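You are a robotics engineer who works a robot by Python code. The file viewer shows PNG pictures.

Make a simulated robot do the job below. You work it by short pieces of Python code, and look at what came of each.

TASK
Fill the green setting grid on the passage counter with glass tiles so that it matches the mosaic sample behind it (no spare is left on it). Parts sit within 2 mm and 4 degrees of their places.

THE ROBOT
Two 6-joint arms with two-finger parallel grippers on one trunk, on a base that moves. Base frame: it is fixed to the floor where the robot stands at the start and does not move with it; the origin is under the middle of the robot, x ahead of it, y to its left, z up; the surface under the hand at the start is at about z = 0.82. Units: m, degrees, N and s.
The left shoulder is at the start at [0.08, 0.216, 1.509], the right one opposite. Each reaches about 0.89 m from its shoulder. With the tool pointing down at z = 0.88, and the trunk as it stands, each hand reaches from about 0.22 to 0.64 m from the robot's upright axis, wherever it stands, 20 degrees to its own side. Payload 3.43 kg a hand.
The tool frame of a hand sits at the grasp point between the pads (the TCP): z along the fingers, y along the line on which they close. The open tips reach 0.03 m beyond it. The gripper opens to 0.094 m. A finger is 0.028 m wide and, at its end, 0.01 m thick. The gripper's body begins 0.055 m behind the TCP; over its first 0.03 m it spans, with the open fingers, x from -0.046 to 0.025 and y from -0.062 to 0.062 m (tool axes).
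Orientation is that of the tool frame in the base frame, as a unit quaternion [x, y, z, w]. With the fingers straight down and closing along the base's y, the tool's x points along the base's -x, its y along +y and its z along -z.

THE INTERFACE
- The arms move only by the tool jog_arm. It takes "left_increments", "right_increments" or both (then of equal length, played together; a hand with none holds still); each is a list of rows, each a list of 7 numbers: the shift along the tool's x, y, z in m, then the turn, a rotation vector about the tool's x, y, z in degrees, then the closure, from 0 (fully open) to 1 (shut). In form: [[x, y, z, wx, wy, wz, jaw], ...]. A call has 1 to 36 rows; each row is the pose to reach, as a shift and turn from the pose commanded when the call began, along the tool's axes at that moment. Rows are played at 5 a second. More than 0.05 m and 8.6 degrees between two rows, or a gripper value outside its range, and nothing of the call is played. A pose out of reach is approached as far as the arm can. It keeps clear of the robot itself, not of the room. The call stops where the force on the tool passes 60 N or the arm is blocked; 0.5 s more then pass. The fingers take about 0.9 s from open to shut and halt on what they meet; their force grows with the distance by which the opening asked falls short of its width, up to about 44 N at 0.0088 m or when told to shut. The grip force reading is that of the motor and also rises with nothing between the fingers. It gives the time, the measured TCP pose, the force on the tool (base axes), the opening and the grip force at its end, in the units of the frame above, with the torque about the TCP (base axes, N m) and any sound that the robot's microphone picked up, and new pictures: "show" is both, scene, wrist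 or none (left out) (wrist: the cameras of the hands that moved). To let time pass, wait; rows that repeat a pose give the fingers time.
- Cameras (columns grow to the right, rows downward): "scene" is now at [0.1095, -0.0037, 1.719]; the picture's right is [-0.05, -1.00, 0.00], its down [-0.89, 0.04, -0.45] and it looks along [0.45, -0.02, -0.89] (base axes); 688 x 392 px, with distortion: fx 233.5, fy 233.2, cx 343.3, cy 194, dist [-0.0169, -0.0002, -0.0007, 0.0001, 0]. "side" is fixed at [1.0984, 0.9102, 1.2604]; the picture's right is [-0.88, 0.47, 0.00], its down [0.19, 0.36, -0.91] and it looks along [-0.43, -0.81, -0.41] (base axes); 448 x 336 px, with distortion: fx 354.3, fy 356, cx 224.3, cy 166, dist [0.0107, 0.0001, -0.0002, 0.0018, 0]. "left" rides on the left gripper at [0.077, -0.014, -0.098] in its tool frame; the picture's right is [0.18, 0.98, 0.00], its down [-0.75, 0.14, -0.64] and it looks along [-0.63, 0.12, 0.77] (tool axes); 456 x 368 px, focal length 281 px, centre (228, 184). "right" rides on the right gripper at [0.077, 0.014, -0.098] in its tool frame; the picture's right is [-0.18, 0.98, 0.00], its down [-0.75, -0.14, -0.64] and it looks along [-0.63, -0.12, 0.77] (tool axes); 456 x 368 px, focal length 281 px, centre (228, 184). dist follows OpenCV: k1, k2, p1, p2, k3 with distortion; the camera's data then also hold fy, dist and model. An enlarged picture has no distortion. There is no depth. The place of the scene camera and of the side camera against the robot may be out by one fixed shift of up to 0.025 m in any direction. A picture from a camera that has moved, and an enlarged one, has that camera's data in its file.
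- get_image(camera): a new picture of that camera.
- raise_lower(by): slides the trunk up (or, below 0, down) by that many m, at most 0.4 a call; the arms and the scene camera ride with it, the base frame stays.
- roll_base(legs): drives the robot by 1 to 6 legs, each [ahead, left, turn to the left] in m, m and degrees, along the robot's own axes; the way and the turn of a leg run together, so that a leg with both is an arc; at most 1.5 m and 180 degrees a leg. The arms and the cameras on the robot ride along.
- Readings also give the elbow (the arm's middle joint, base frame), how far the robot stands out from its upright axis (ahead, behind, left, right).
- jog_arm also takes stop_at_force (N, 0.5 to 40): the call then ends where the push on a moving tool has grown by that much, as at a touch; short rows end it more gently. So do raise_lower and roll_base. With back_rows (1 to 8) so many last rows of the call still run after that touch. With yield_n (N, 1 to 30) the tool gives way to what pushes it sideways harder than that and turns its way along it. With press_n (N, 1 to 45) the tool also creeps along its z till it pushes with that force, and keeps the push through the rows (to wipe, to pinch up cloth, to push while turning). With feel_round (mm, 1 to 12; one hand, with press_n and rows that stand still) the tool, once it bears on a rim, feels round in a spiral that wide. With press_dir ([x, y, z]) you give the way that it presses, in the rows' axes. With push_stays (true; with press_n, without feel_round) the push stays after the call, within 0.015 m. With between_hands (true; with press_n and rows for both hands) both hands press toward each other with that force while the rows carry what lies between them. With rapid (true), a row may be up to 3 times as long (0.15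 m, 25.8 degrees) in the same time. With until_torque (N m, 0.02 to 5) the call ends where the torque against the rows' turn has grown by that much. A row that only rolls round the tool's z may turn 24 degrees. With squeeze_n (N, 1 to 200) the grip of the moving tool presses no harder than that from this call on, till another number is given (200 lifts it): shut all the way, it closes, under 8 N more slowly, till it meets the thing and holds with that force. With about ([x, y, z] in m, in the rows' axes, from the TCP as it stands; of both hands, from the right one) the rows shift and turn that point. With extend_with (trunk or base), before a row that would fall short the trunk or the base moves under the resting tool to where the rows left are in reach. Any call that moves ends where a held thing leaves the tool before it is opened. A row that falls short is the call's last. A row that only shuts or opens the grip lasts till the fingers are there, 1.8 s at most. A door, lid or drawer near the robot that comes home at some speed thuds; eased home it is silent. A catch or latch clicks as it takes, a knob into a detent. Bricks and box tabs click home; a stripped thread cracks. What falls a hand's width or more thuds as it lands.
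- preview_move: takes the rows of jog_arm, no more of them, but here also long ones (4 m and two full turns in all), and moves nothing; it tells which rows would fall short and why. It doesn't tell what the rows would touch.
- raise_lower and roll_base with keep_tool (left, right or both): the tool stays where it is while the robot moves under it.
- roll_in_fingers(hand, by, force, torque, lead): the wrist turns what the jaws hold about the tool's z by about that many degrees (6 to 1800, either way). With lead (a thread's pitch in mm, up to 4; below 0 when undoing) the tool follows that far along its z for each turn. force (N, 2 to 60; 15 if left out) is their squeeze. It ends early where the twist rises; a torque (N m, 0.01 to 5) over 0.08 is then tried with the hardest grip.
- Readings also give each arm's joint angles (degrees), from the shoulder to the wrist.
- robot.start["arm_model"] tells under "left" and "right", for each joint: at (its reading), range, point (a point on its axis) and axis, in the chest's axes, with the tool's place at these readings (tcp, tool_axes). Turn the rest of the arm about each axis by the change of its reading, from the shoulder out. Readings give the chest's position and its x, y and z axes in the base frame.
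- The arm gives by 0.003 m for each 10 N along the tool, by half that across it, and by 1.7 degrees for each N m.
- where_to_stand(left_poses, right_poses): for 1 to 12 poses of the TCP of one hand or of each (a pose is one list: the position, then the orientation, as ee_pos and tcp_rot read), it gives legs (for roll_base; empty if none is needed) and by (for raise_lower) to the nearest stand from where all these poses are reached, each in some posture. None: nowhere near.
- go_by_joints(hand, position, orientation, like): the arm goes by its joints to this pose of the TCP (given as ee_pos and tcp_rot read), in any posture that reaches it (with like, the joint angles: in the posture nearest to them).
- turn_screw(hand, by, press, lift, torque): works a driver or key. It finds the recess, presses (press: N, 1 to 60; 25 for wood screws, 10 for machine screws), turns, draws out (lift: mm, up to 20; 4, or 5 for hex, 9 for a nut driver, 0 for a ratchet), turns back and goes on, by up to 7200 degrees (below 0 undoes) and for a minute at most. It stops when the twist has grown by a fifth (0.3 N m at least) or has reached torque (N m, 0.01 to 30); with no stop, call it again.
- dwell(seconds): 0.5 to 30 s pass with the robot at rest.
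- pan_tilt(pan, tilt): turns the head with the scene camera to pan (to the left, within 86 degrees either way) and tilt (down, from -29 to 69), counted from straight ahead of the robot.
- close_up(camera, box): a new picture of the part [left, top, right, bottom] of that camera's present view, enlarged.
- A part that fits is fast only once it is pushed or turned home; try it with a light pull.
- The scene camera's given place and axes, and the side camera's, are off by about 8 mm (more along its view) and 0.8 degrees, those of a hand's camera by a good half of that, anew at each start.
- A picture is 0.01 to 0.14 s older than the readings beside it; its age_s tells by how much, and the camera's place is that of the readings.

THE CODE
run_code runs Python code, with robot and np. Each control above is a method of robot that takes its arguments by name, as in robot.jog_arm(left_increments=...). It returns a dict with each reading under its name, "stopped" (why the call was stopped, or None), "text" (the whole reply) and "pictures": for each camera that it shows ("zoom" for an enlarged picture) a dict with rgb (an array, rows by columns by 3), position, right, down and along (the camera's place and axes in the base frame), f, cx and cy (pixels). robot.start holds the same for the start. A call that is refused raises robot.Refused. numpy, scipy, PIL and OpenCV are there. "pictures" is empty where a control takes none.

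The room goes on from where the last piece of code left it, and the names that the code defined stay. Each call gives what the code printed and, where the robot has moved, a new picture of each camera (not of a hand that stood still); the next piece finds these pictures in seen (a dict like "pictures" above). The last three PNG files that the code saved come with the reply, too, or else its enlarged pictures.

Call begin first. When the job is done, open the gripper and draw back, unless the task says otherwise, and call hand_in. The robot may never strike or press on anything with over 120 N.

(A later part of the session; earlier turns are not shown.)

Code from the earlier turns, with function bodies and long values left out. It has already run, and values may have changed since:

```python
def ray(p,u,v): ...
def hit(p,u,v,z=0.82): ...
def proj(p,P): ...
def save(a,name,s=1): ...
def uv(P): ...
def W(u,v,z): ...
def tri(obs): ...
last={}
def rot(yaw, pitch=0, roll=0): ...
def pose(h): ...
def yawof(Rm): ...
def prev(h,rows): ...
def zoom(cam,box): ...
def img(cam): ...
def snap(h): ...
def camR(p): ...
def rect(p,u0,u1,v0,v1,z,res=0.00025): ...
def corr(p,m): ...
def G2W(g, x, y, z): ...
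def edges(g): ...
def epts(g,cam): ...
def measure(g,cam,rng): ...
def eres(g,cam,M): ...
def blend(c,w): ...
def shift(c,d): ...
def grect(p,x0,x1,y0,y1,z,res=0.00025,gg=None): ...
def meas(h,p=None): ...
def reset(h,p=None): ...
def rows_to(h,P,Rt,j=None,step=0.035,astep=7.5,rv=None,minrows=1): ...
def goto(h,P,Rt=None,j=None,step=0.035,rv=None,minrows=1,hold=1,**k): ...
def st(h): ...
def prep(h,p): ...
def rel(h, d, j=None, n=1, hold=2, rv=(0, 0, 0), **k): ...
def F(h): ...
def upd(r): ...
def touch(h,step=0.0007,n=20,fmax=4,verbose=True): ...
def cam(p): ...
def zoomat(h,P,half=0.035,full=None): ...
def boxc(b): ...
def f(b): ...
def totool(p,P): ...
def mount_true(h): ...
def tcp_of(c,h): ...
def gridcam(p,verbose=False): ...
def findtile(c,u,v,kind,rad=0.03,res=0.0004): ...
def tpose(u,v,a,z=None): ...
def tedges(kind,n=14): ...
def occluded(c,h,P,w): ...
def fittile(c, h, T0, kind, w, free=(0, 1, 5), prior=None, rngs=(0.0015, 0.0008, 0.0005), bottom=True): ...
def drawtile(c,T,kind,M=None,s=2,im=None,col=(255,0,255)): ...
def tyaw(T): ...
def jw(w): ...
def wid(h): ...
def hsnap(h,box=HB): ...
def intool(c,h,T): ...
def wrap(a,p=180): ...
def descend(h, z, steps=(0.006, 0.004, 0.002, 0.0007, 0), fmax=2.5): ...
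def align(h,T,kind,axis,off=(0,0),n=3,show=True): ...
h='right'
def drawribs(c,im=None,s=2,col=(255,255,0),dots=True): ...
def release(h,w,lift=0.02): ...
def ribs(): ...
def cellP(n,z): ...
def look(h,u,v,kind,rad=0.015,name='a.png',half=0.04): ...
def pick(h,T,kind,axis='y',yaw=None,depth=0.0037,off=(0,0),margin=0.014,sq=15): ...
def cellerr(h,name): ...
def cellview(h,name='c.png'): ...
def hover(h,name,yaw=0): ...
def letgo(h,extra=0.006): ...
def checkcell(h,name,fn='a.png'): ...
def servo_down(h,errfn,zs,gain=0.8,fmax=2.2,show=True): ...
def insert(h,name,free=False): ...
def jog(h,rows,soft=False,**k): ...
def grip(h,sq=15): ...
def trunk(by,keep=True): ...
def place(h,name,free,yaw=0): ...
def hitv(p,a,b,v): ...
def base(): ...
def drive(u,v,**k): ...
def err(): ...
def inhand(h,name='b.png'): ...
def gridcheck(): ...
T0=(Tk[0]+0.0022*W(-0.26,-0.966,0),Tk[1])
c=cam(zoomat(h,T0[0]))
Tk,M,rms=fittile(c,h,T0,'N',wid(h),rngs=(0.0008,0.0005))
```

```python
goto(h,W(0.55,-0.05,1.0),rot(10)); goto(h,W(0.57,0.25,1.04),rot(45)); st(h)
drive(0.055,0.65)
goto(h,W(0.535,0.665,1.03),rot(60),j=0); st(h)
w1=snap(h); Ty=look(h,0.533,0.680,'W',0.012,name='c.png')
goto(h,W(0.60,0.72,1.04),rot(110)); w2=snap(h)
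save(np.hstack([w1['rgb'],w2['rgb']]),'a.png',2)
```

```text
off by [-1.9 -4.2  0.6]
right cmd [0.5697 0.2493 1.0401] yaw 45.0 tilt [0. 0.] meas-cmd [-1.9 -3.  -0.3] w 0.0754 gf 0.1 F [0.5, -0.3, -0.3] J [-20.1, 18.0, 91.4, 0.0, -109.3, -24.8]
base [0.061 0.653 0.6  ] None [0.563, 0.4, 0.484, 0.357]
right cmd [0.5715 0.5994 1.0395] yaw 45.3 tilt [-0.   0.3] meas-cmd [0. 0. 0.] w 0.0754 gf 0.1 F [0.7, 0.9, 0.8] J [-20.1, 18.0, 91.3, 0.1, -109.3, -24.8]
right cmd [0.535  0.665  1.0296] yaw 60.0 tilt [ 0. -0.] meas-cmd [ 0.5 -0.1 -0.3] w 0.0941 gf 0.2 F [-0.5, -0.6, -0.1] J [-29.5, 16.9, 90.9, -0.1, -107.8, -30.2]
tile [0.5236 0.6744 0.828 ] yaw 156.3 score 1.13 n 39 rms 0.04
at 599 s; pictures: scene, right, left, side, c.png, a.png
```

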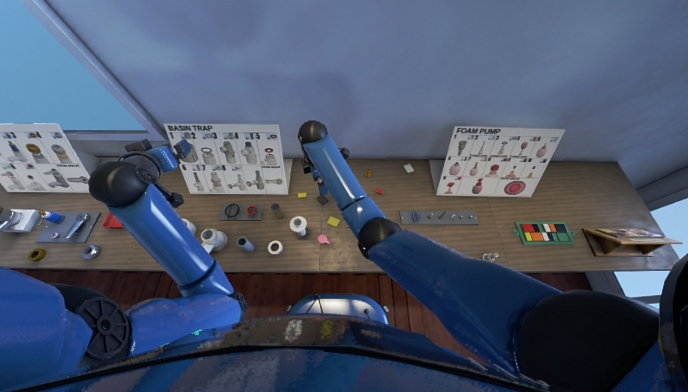

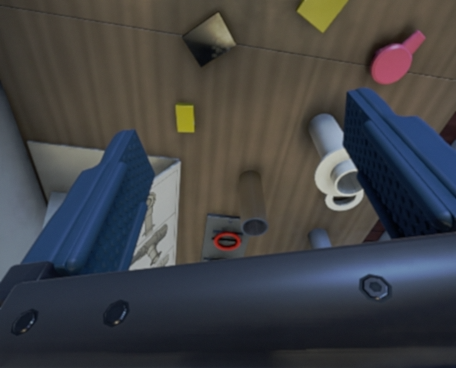

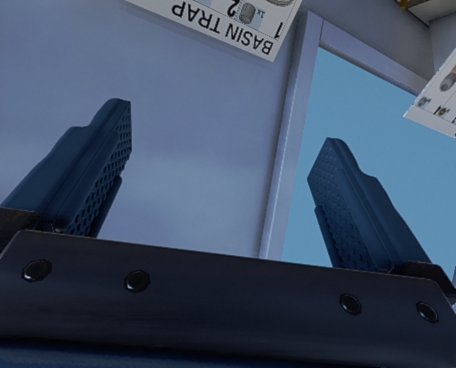

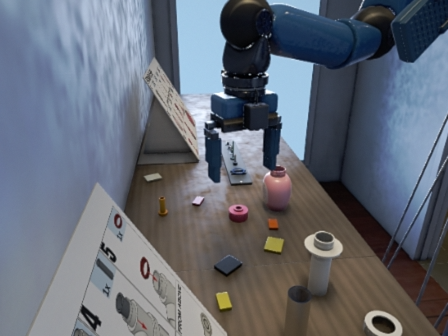

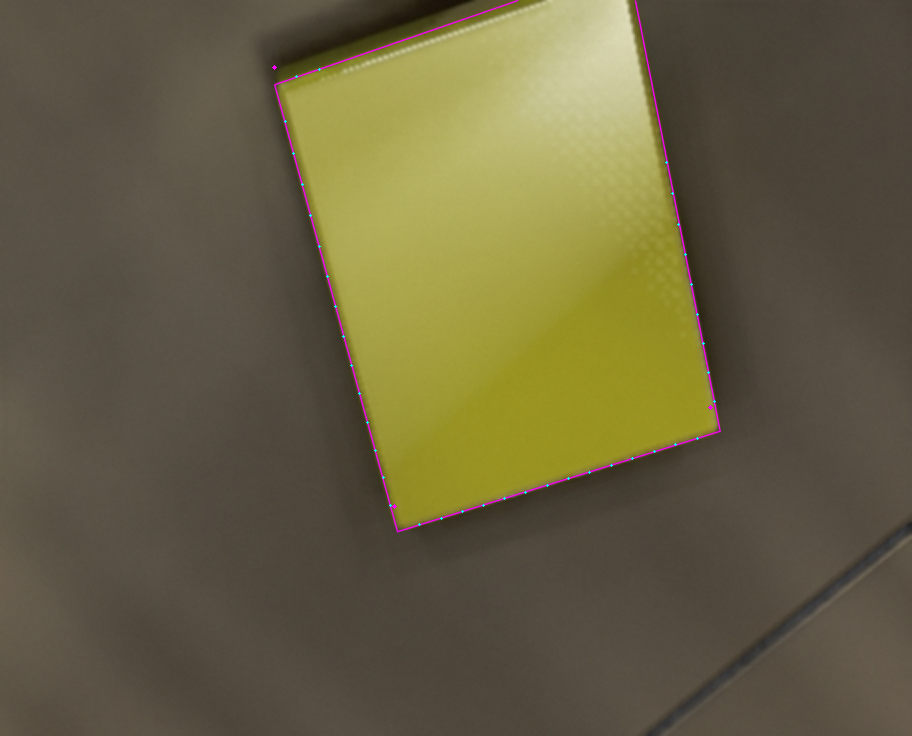

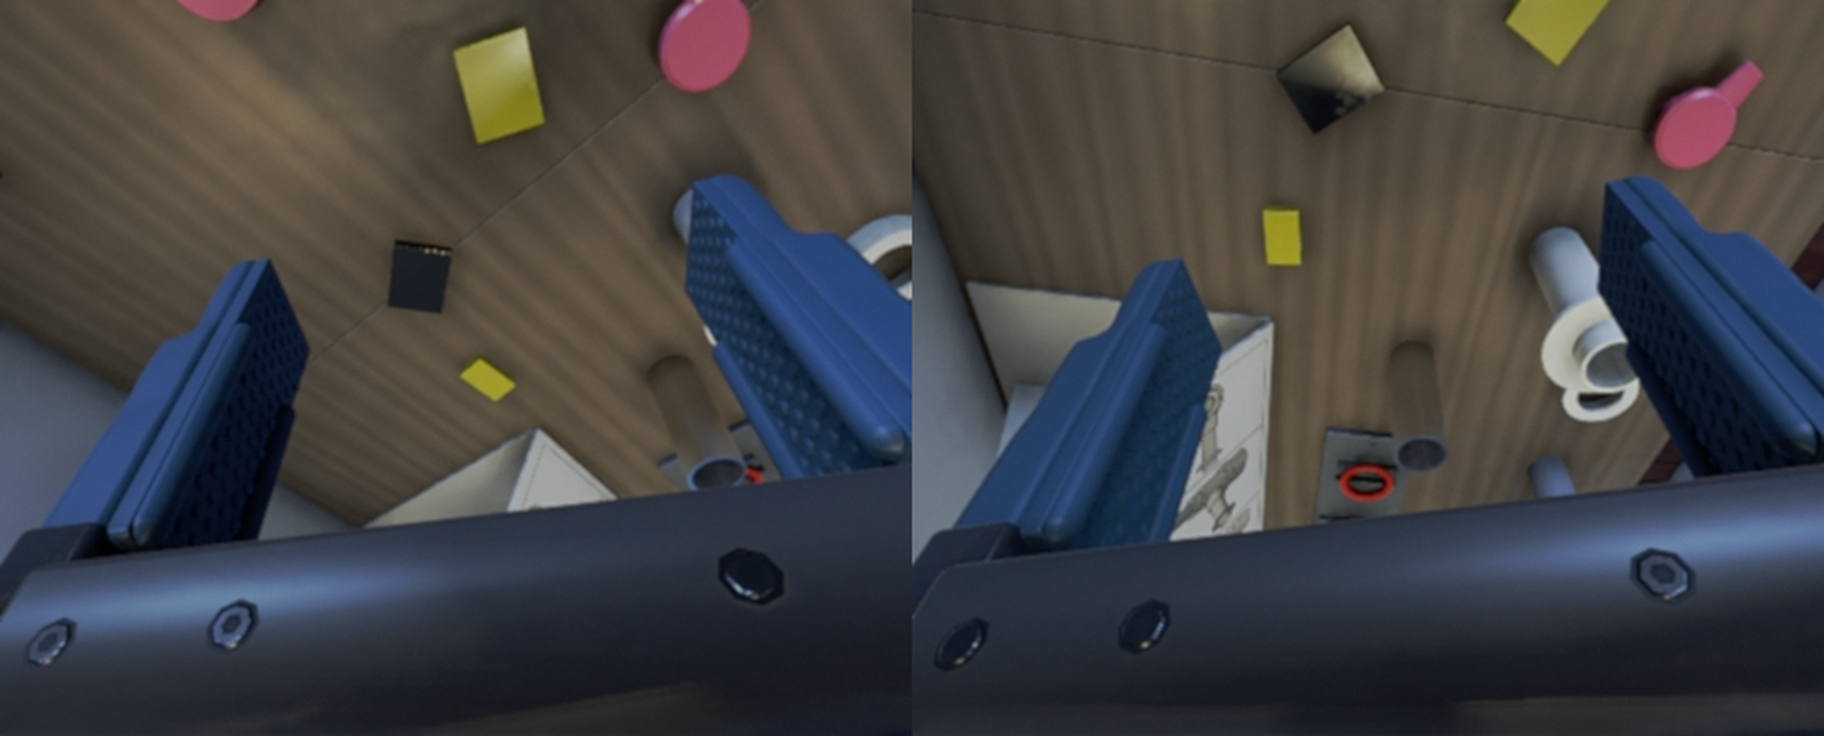

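```python
c1,c2=cam(w1),cam(w2)
print('tube top',uv(tri([(c1,718/2,473/2),(c2,(1422-912)/2,453/2)])[0]).round(3))
print('placard corner',uv(tri([(c1,540/2,430/2),(c2,(1273-912)/2,322/2)])[0]).round(3), 'back',uv(hit(c2,(968-912)/2,283/2)).round(3))
print('pipe foot',uv(hit(c2,(1562-912)/2,256/2)).round(3),'pipe top',uv(hit(c2,(1610-912)/2,368/2,0.94)).round(3),'flange L',uv(hit(c2,(1541-912)/2,345/2,0.922)).round(3))
print('pink head',uv(hit(c2,(1695-912)/2,127/2,0.855)).round(3),'kW spare',uv(hit(c2,(1330-912)/2,80/2,0.828)).round(3))
b=findtile(c2,0.65,0.815,'N',0.012,res=0.0005); print('yN2',b[1:3],np.degrees(b[3]))
rows=rows_to(h,W(0.528,0.672,1.02),rot(156)); print(prev(h,rows)['text'])
```

```text
tube top [0.545 0.894 0.91 ]
placard corner [0.643 0.874 0.829] back [0.837 0.88  0.82 ]
pipe foot [0.471 0.801 0.82 ] pipe top [0.486 0.793 0.94 ] flange L [0.511 0.798 0.922]
pink head [0.452 0.71  0.855] kW spare [0.624 0.724 0.828]
yN2 (np.float64(0.642), np.float64(0.8119999999999999)) 96.00000000000001
every row is in reach
at 599 s; pictures: scene, side
```

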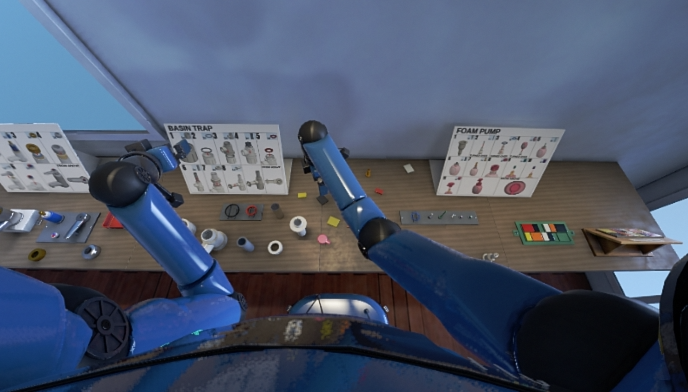

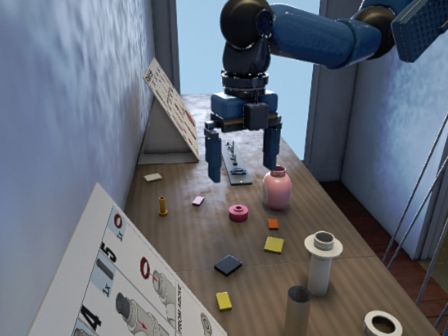

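```python
goto(h,W(0.526,0.673,1.02),rot(156),j=jw(0.056)); goto(h,W(0.524,0.674,0.93),rot(156),step=0.025); st(h)
Ty=look(h,0.5236,0.6744,'W',0.008,name='c.png')
assert np.linalg.norm(uv(Ty[0])[:2]-[0.5236,0.6744])<0.004
pick(h,Ty,'W',yaw=156,depth=0.0035,margin=0.012)
```

```text
off by [-2.4  2.2 -2.8]
right cmd [0.5235 0.6744 0.9294] yaw 156.0 tilt [ 0. -0.] meas-cmd [-2.   2.1 -2.6] w 0.058 gf 0.1 F [0.9, 1.0, -0.2] J [-31.5, 15.1, 75.3, -0.3, -90.4, -124.0]
tile [0.5235 0.6747 0.828 ] yaw 156.4 score 1.64 n 70 rms 0.15
  z 0.8574 est 0.8572 err [-0.14 -1.13] yaw -0.32 F [ 0.1  0.2 -0.1]
  z 0.8554 est 0.8554 err [0.   0.73] yaw -0.36 F [-0.3  0.1  0.2]
  z 0.8550 est 0.8548 err [-0.15  0.63] yaw -0.28 F [ 0.3 -0.1 -0.2]
top in tool z: by readings 26.8, by size 27.4
in hand [-0.23 -0.   26.82] was [-0.26  0.   26.82] n 22 rms 0.14 w 0.0424 gf 11.7
at 614 s; pictures: scene, right, side, c.png, a.png, b.png
```

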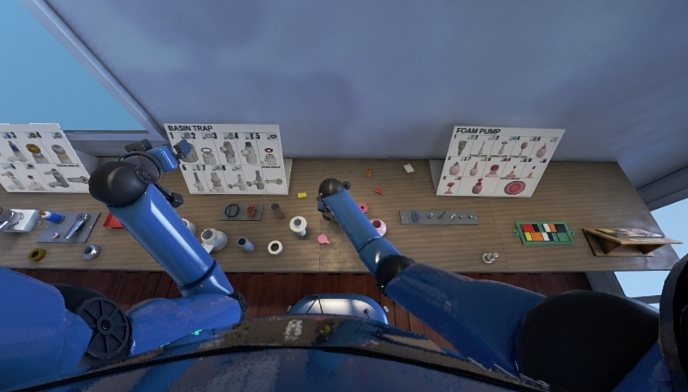

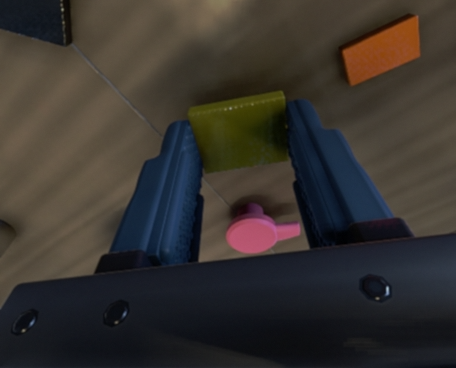

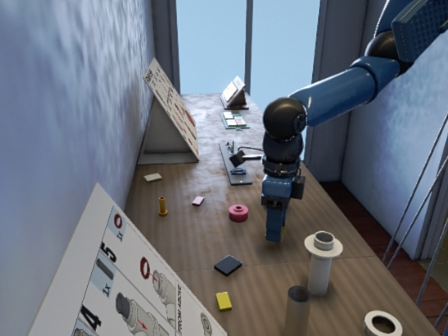

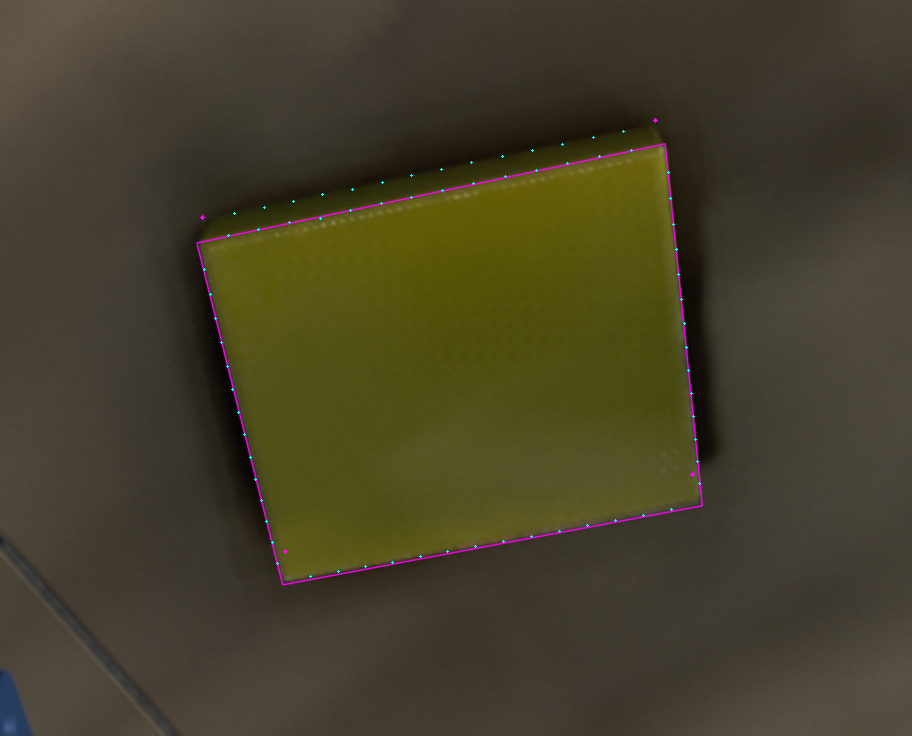

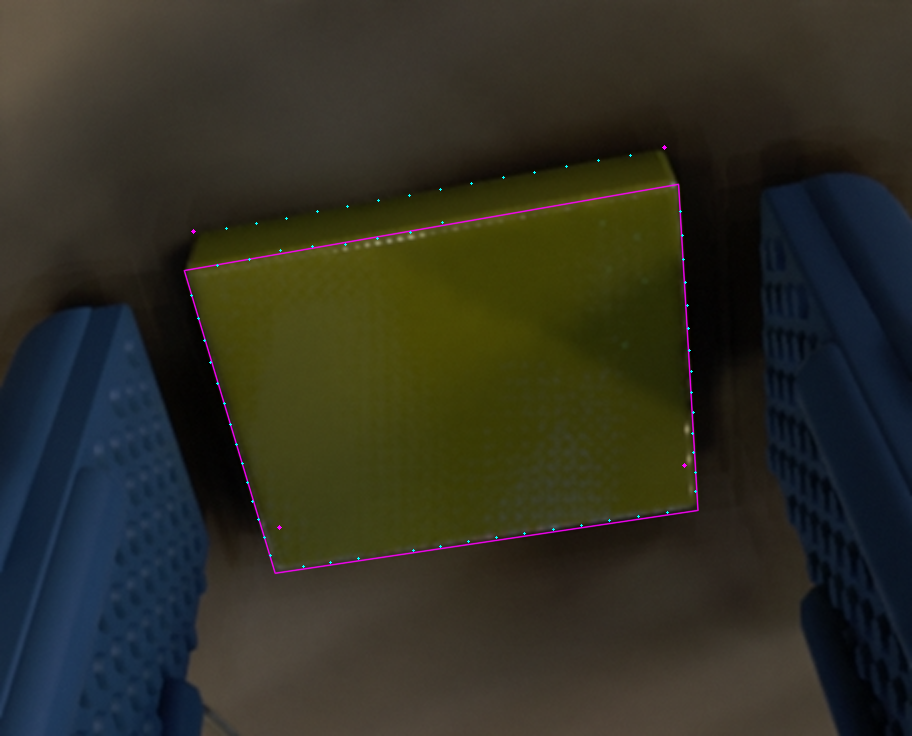

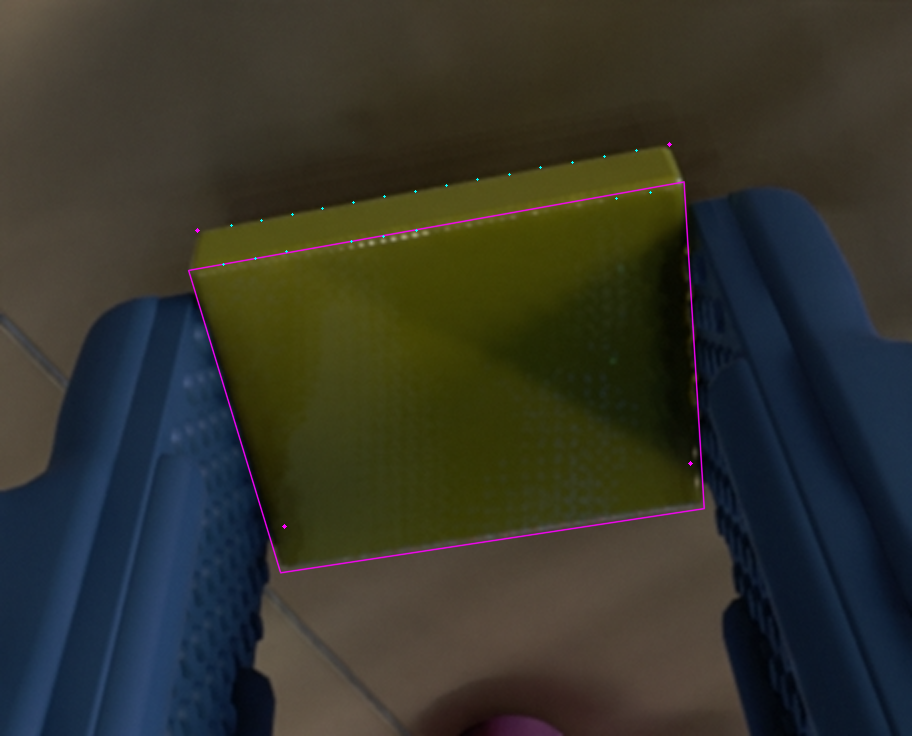

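```python
goto(h,W(0.524,0.674,1.02),None,step=0.025); goto(h,W(0.55,0.60,1.02),rot(78)); goto(h,W(0.55,0.52,1.02),rot(0)); st(h)
drive(0.055,0.15)
goto(h,W(0.49,-0.20,0.98),rot(0)); goto(h,W(0.475,-0.245,0.92),rot(0)); st(h)
inhand(h)
if gridcheck(): place(h,'N6',True)
```

```text
right cmd [0.5501 0.5201 1.0201] yaw -0.0 tilt [0. 0.] meas-cmd [0.4 0.4 0.9] w 0.0424 gf 11.7 F [0.6, 0.0, -0.3] J [-10.6, 11.0, 97.7, 0.1, -108.7, 11.0]
base [0.054 0.145 1.3  ] None [0.537, 0.401, 0.485, 0.367]
right cmd [0.5491 0.0153 1.0209] yaw 0.9 tilt [-0.   0.1] meas-cmd [0. 0. 0.] w 0.0424 gf 12.1 F [-0.6, -0.5, 0.3] J [-10.6, 11.0, 97.8, 0.0, -108.7, 10.8]
right cmd [ 0.4752 -0.2447  0.9201] yaw -0.0 tilt [ 0.  -0.1] meas-cmd [0.3 0.8 0.5] w 0.0424 gf 11.8 F [0.2, -0.9, -0.7] J [28.6, 3.6, 88.9, -0.2, -92.4, -27.6]
in hand [-0.26 -0.06 26.82] was [-0.24  0.   26.82] n 30 rms 0.29 w 0.0424 gf 11.8
grid fit n 54 rms 0.15 d [-0.87 -0.42 -0.07] [-0.01  0.05  0.  ]
  z 0.8724 est 0.8726 err [ 0.94 -0.38] yaw -0.00 F [-0.1 -0.4 -0.8]
  z 0.8713 est 0.8713 err [-0.24 -0.35] yaw 0.03 F [-0.2 -0.2 -0.2]
  z 0.8699 est 0.8699 err [-0.35 -0.38] yaw 0.06 F [ 0.2  0.1 -0.1]
  z 0.8672 est 0.8670 err [0.25 0.74] yaw 0.06 F [ 0.1 -0.1 -0.2]
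  z 0.8660 est 0.8659 err [ 0.1  -0.37] yaw 0.05 F [ 0.3 -0.1 -0.4]
  z 0.8660 est 0.8655 err [ 0.14 -0.31] yaw 0.06 F [-0.3 -0.1  0.3]
expected stop at TCP z 0.8597
  z 0.8606 bottom 0.8258 err [ 0.34 -0.42] F [ 0.2 -2.1  2.6]
N6 off [-0.35  0.64  0.  ] yaw 0.08 n 56 rms 0.19
at 649 s; pictures: scene, right, left, side, b.png, c.png, a.png
```

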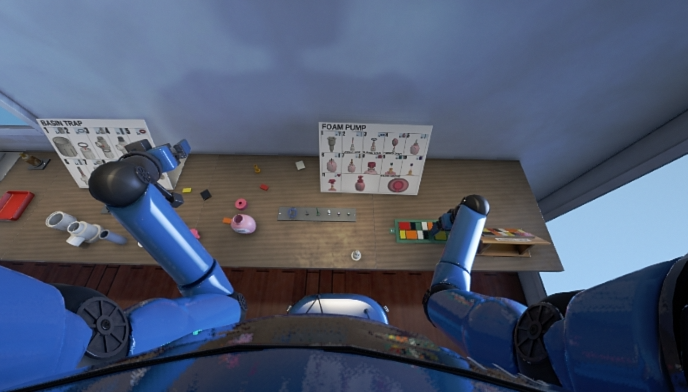

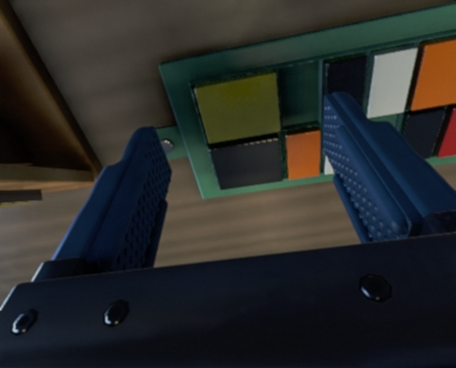

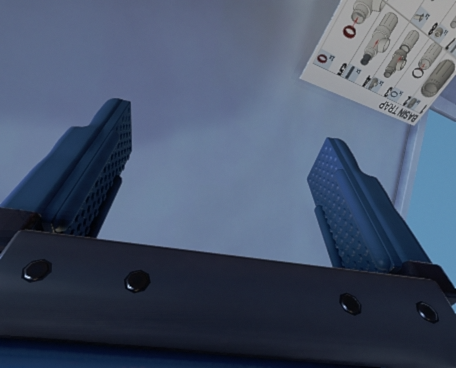

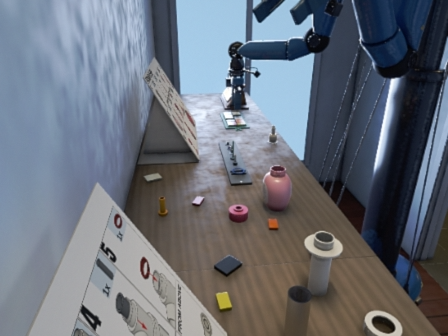

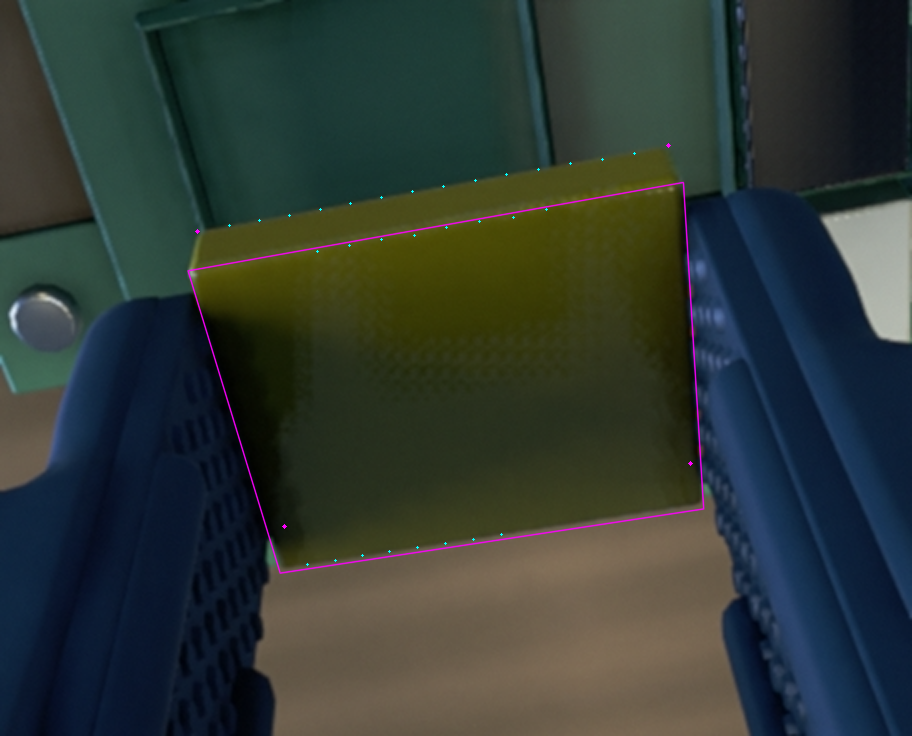

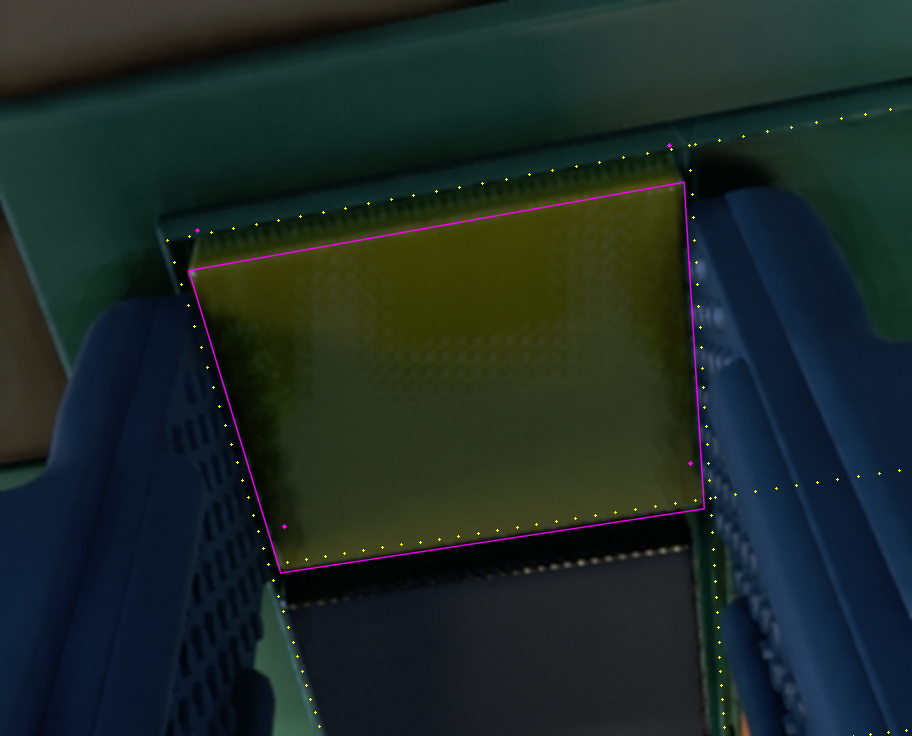

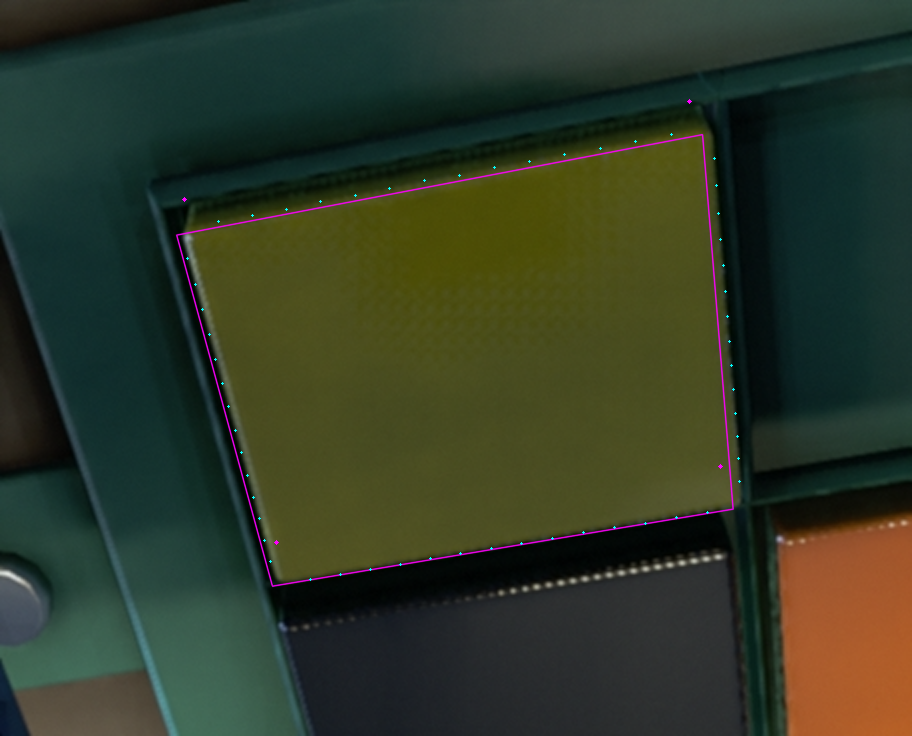

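```python
def drive(u,v,**k):
    b=base(); d=np.array([u,v])-b[:2]; a=np.radians(b[2]/2)
    leg=[d[0]*np.cos(a)+d[1]*np.sin(a),-d[0]*np.sin(a)+d[1]*np.cos(a),-b[2]]
    r=upd(robot.roll_base(legs=[[float(x) for x in leg]],**k)); reset('right'); reset('left')
    print('base',base().round(3),r['stopped'],last['stands out']); st('right')
    if r['stopped']: print(r['text']); raise RuntimeError('drive stopped')
    return r
goto(h,W(0.49,-0.20,0.98),rot(0),j=jw(0.04)); goto(h,W(0.57,-0.02,1.04),rot(45))
drive(0.055,0.60)
goto(h,W(0.668,0.475,1.04),rot(66))
trunk(-0.11,keep=False)
Tr=look(h,0.672,0.480,'N',0.012,name='c.png')
```

```text
base [ 0.058  0.614 -0.7  ] None [0.564, 0.4, 0.486, 0.339]
right cmd [0.572  0.4283 1.0409] yaw 43.1 tilt [0.  0.2] meas-cmd [0. 0. 0.] w 0.0403 gf 0.2 F [0.2, 0.9, 0.1] J [-5.2, 14.1, 97.1, 0.0, -111.0, -38.6]
trunk [-0.729, 0.111] None chest [0.06  0.613 1.402]
right cmd [0.665  0.4748 0.9287] yaw 65.8 tilt [-0.  -0.2] meas-cmd [0. 0. 0.] w 0.0403 gf 0.0 F [0.8, -0.1, -0.1] J [-9.4, 30.4, 71.4, -0.1, -101.8, -57.4]
tile [0.67   0.4801 0.828 ] yaw 67.4 score 0.51 n 56 rms 0.15
at 660 s; pictures: scene, right, left, side, c.png
```

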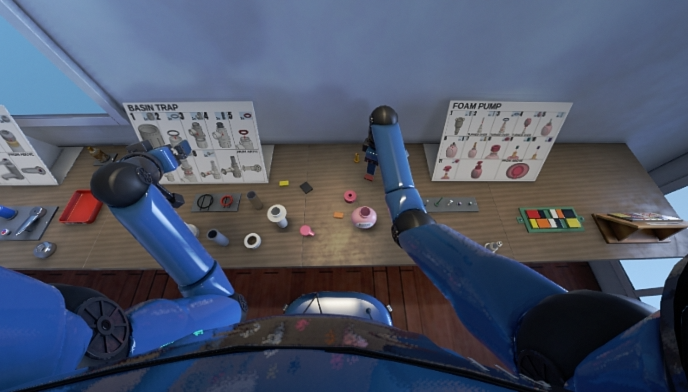

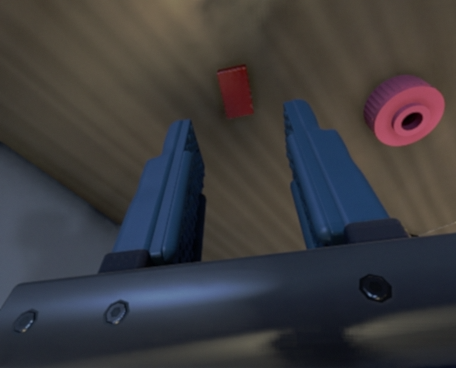

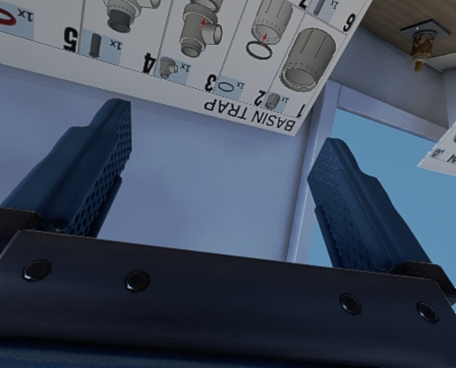

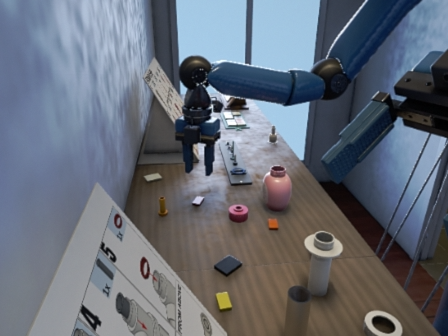

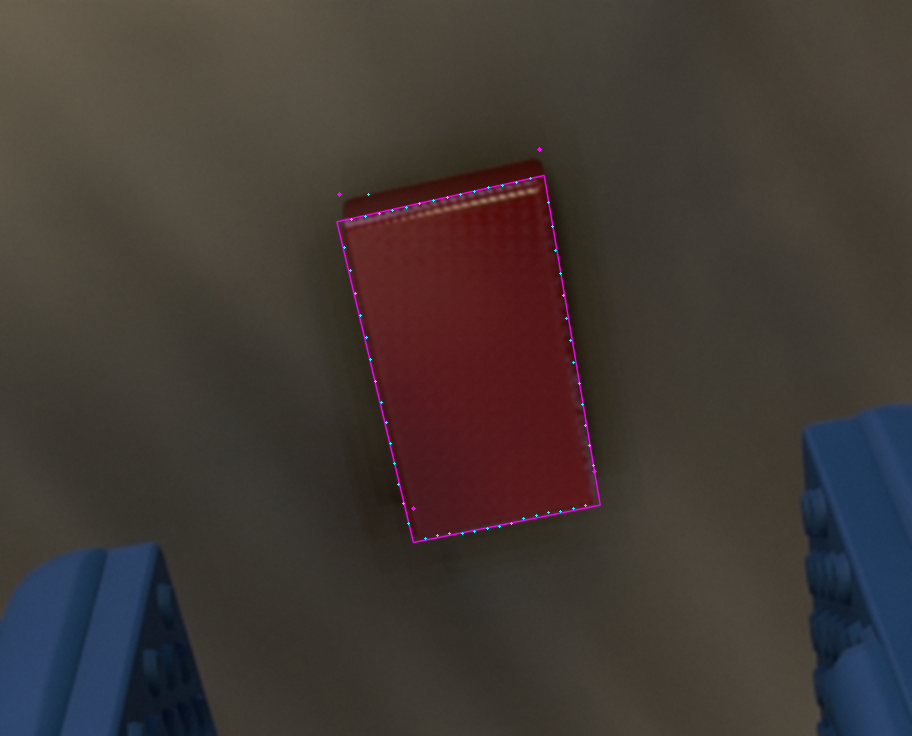

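```python
pick(h,Tr,'N',yaw=67,depth=0.0031)
trunk(0.11,keep=False)
goto(h,W(0.55,0.42,1.02),rot(0))
drive(0.055,0.15)
goto(h,W(0.49,-0.18,0.98),rot(0)); goto(h,W(0.475,-0.215,0.92),rot(0)); st(h)
inhand(h)
if gridcheck(): place(h,'N5',False)
```

```text
z 0.8578 est 0.8576 err [-0.82  0.57] yaw -0.22 F [0.1 0.2 0.2]
  z 0.8561 est 0.8560 err [0.14 1.84] yaw -0.25 F [ 0.1 -0.1 -0.3]
  z 0.8543 est 0.8545 err [-0.16 -0.88] yaw -0.13 F [-0.2  0.1 -0.1]
top in tool z: by readings 26.5, by size 27.5
in hand [ 0.98 -0.09 26.54] was [ 0.73  0.   26.54] n 41 rms 0.35 w 0.0193 gf 12.7
trunk [-0.839, 0.001] None chest [0.061 0.613 1.506]
right cmd [0.6699 0.483  0.9938] yaw 66.7 tilt [-0.2  0.2] meas-cmd [0. 0. 0.] w 0.0193 gf 12.9 F [0.1, 0.0, 0.2] J [-10.1, 31.5, 61.8, 0.2, -93.5, -57.4]
base [0.058 0.16  0.3  ] None [0.539, 0.4, 0.488, 0.362]
right cmd [ 0.5504 -0.0213  1.0216] yaw 1.0 tilt [ 0.2 -0.2] meas-cmd [0. 0. 0.] w 0.0193 gf 13.4 F [-0.4, 1.2, -0.7] J [-4.4, 10.2, 99.0, -0.1, -109.0, 3.8]
off by [ 2.6 -3.6  0.7]
right cmd [ 0.4748 -0.2148  0.9203] yaw -0.1 tilt [ 0.1 -0. ] meas-cmd [-0.7  0.5  0.8] w 0.0193 gf 13.3 F [0.3, -0.2, -0.6] J [25.4, 2.1, 90.9, 0.0, -92.9, -25.1]
in hand [ 0.67 -0.   26.54] was [ 0.95  0.   26.54] n 23 rms 0.23 w 0.0193 gf 13.3
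grid fit n 80 rms 0.15 d [-0.13 -0.13  0.08] [-0.01  0.02  0.02]
  z 0.8728 est 0.8727 err [-0.05 -0.03] yaw -0.11 F [-0.2  0.  -0. ]
  z 0.8715 est 0.8713 err [-0.22 -0.06] yaw -0.09 F [-0.4  0.1 -0.2]
  z 0.8692 est 0.8693 err [-0.21  0.9 ] yaw -0.10 F [-0.   0.3  0. ]
  z 0.8663 est 0.8664 err [0.43 0.12] yaw -0.13 F [-0.3 -0.2  0.1]
  z 0.8652 est 0.8654 err [ 0.27 -0.07] yaw -0.08 F [-0.1  0.1 -0.1]
  z 0.8648 est 0.8647 err [-0.91  0.01] yaw -0.09 F [-0.  -0.  -0.2]
expected stop at TCP z 0.8629
  z 0.8637 bottom 0.8291 err [-0.84  0.2 ] F [1.5 1.2 2.8]
N5 off [0.48 0.71 0.  ] yaw 0.36 n 56 rms 0.16
at 700 s; pictures: scene, right, left, side, b.png, c.png, a.png
```

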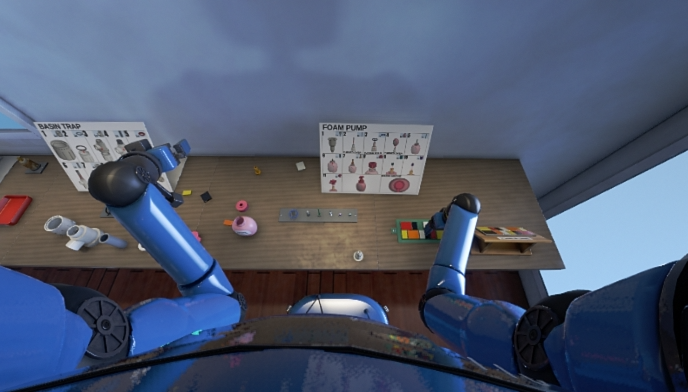

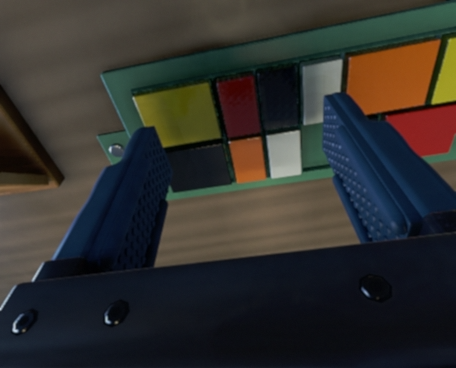

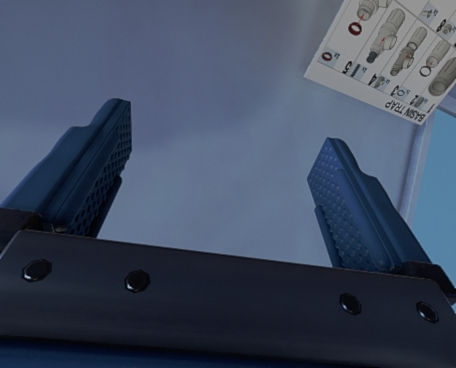

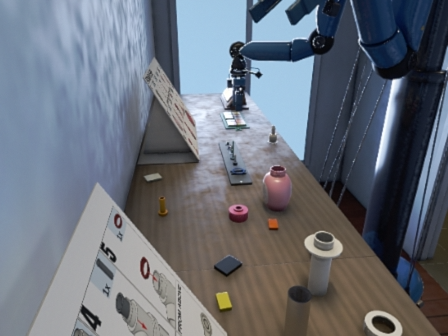

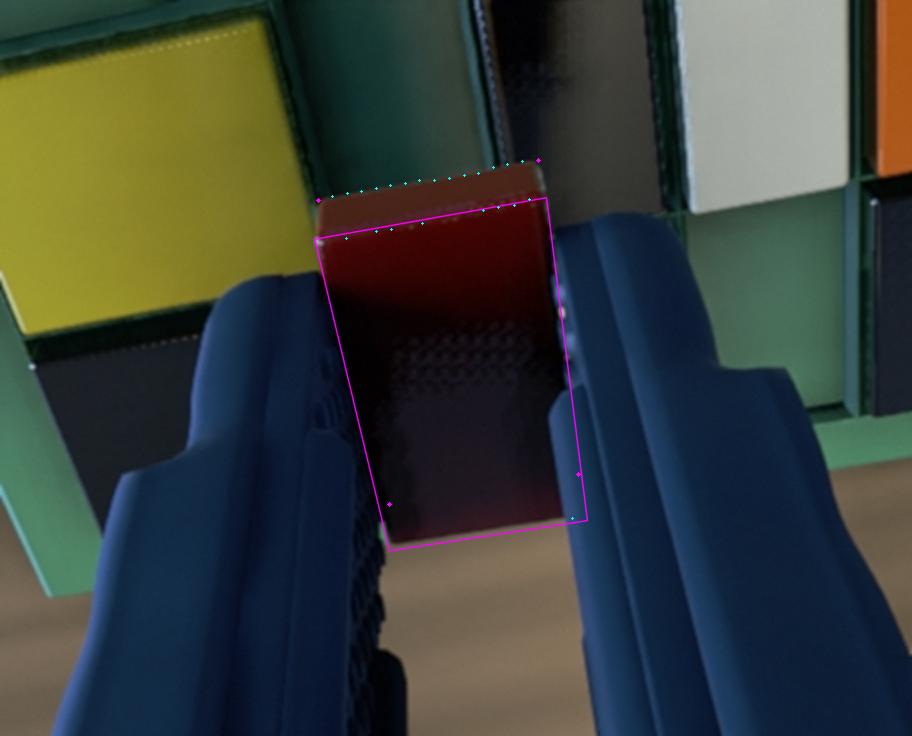

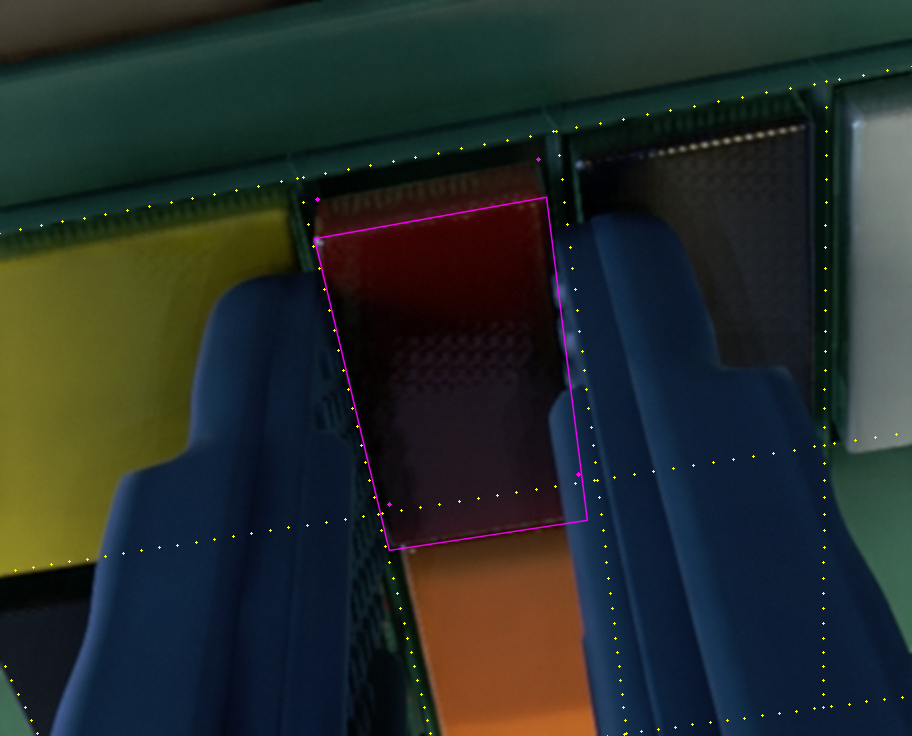

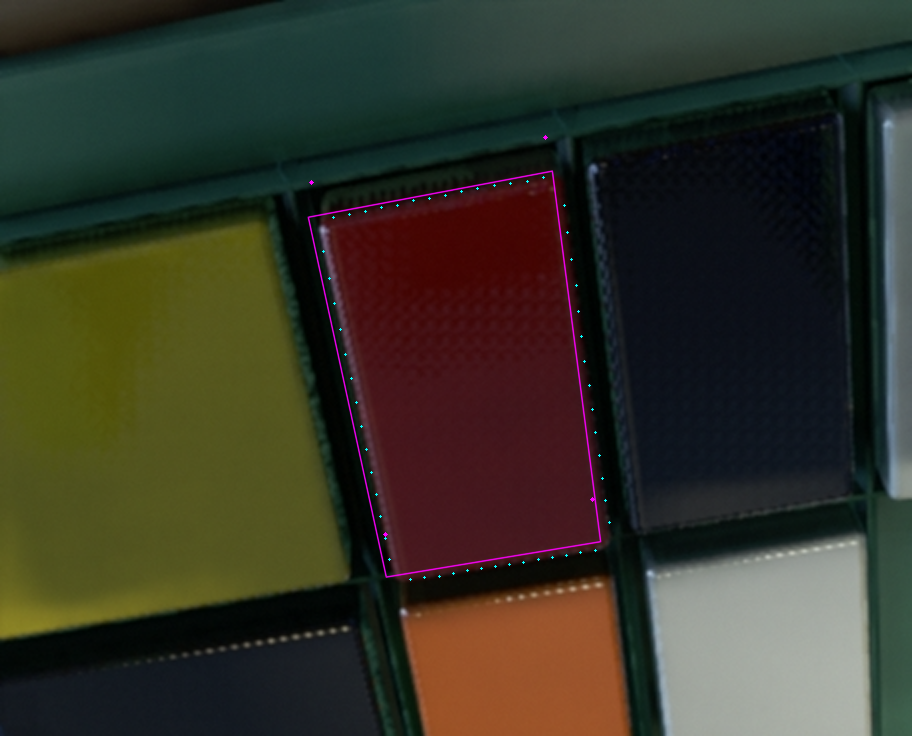

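```python
goto(h,W(0.49,-0.18,0.98),rot(0),j=jw(0.036)); goto(h,W(0.57,0.03,1.04),rot(70))
drive(0.055,0.87)
goto(h,W(0.635,0.795,1.04),rot(96))
trunk(-0.085,keep=False)
goto(h,W(0.64,0.803,0.93),rot(96))
Ty=look(h,0.642,0.812,'N',0.012,name='c.png')
print(uv(last['right_elbow']))
zs=zoom('side',[120,150,380,336]); save(zs['rgb'],'b.png',2)
```

```text
base [ 0.056  0.886 -0.1  ] None [0.566, 0.399, 0.485, 0.341]
right cmd [0.5665 0.7537 1.0384] yaw 69.5 tilt [-0.2 -0. ] meas-cmd [0. 0. 0.] w 0.0359 gf 0.2 F [0.0, 0.8, 1.0] J [-11.1, 15.1, 95.5, 0.0, -110.9, -58.5]
trunk [-0.754, 0.086] None chest [0.057 0.887 1.422]
right cmd [0.6356 0.7976 0.9545] yaw 95.7 tilt [-0.  -0.3] meas-cmd [0. 0. 0.] w 0.0359 gf 0.1 F [0.7, 0.5, 0.4] J [-14.3, 27.3, 77.1, -0.3, -104.5, -81.5]
tile [0.6416 0.8128 0.828 ] yaw 97.0 score 1.51 n 70 rms 0.18
[0.33160035 0.72340571 1.1189    ]
at 713 s; pictures: scene, right, left, side, c.png, b.png
```

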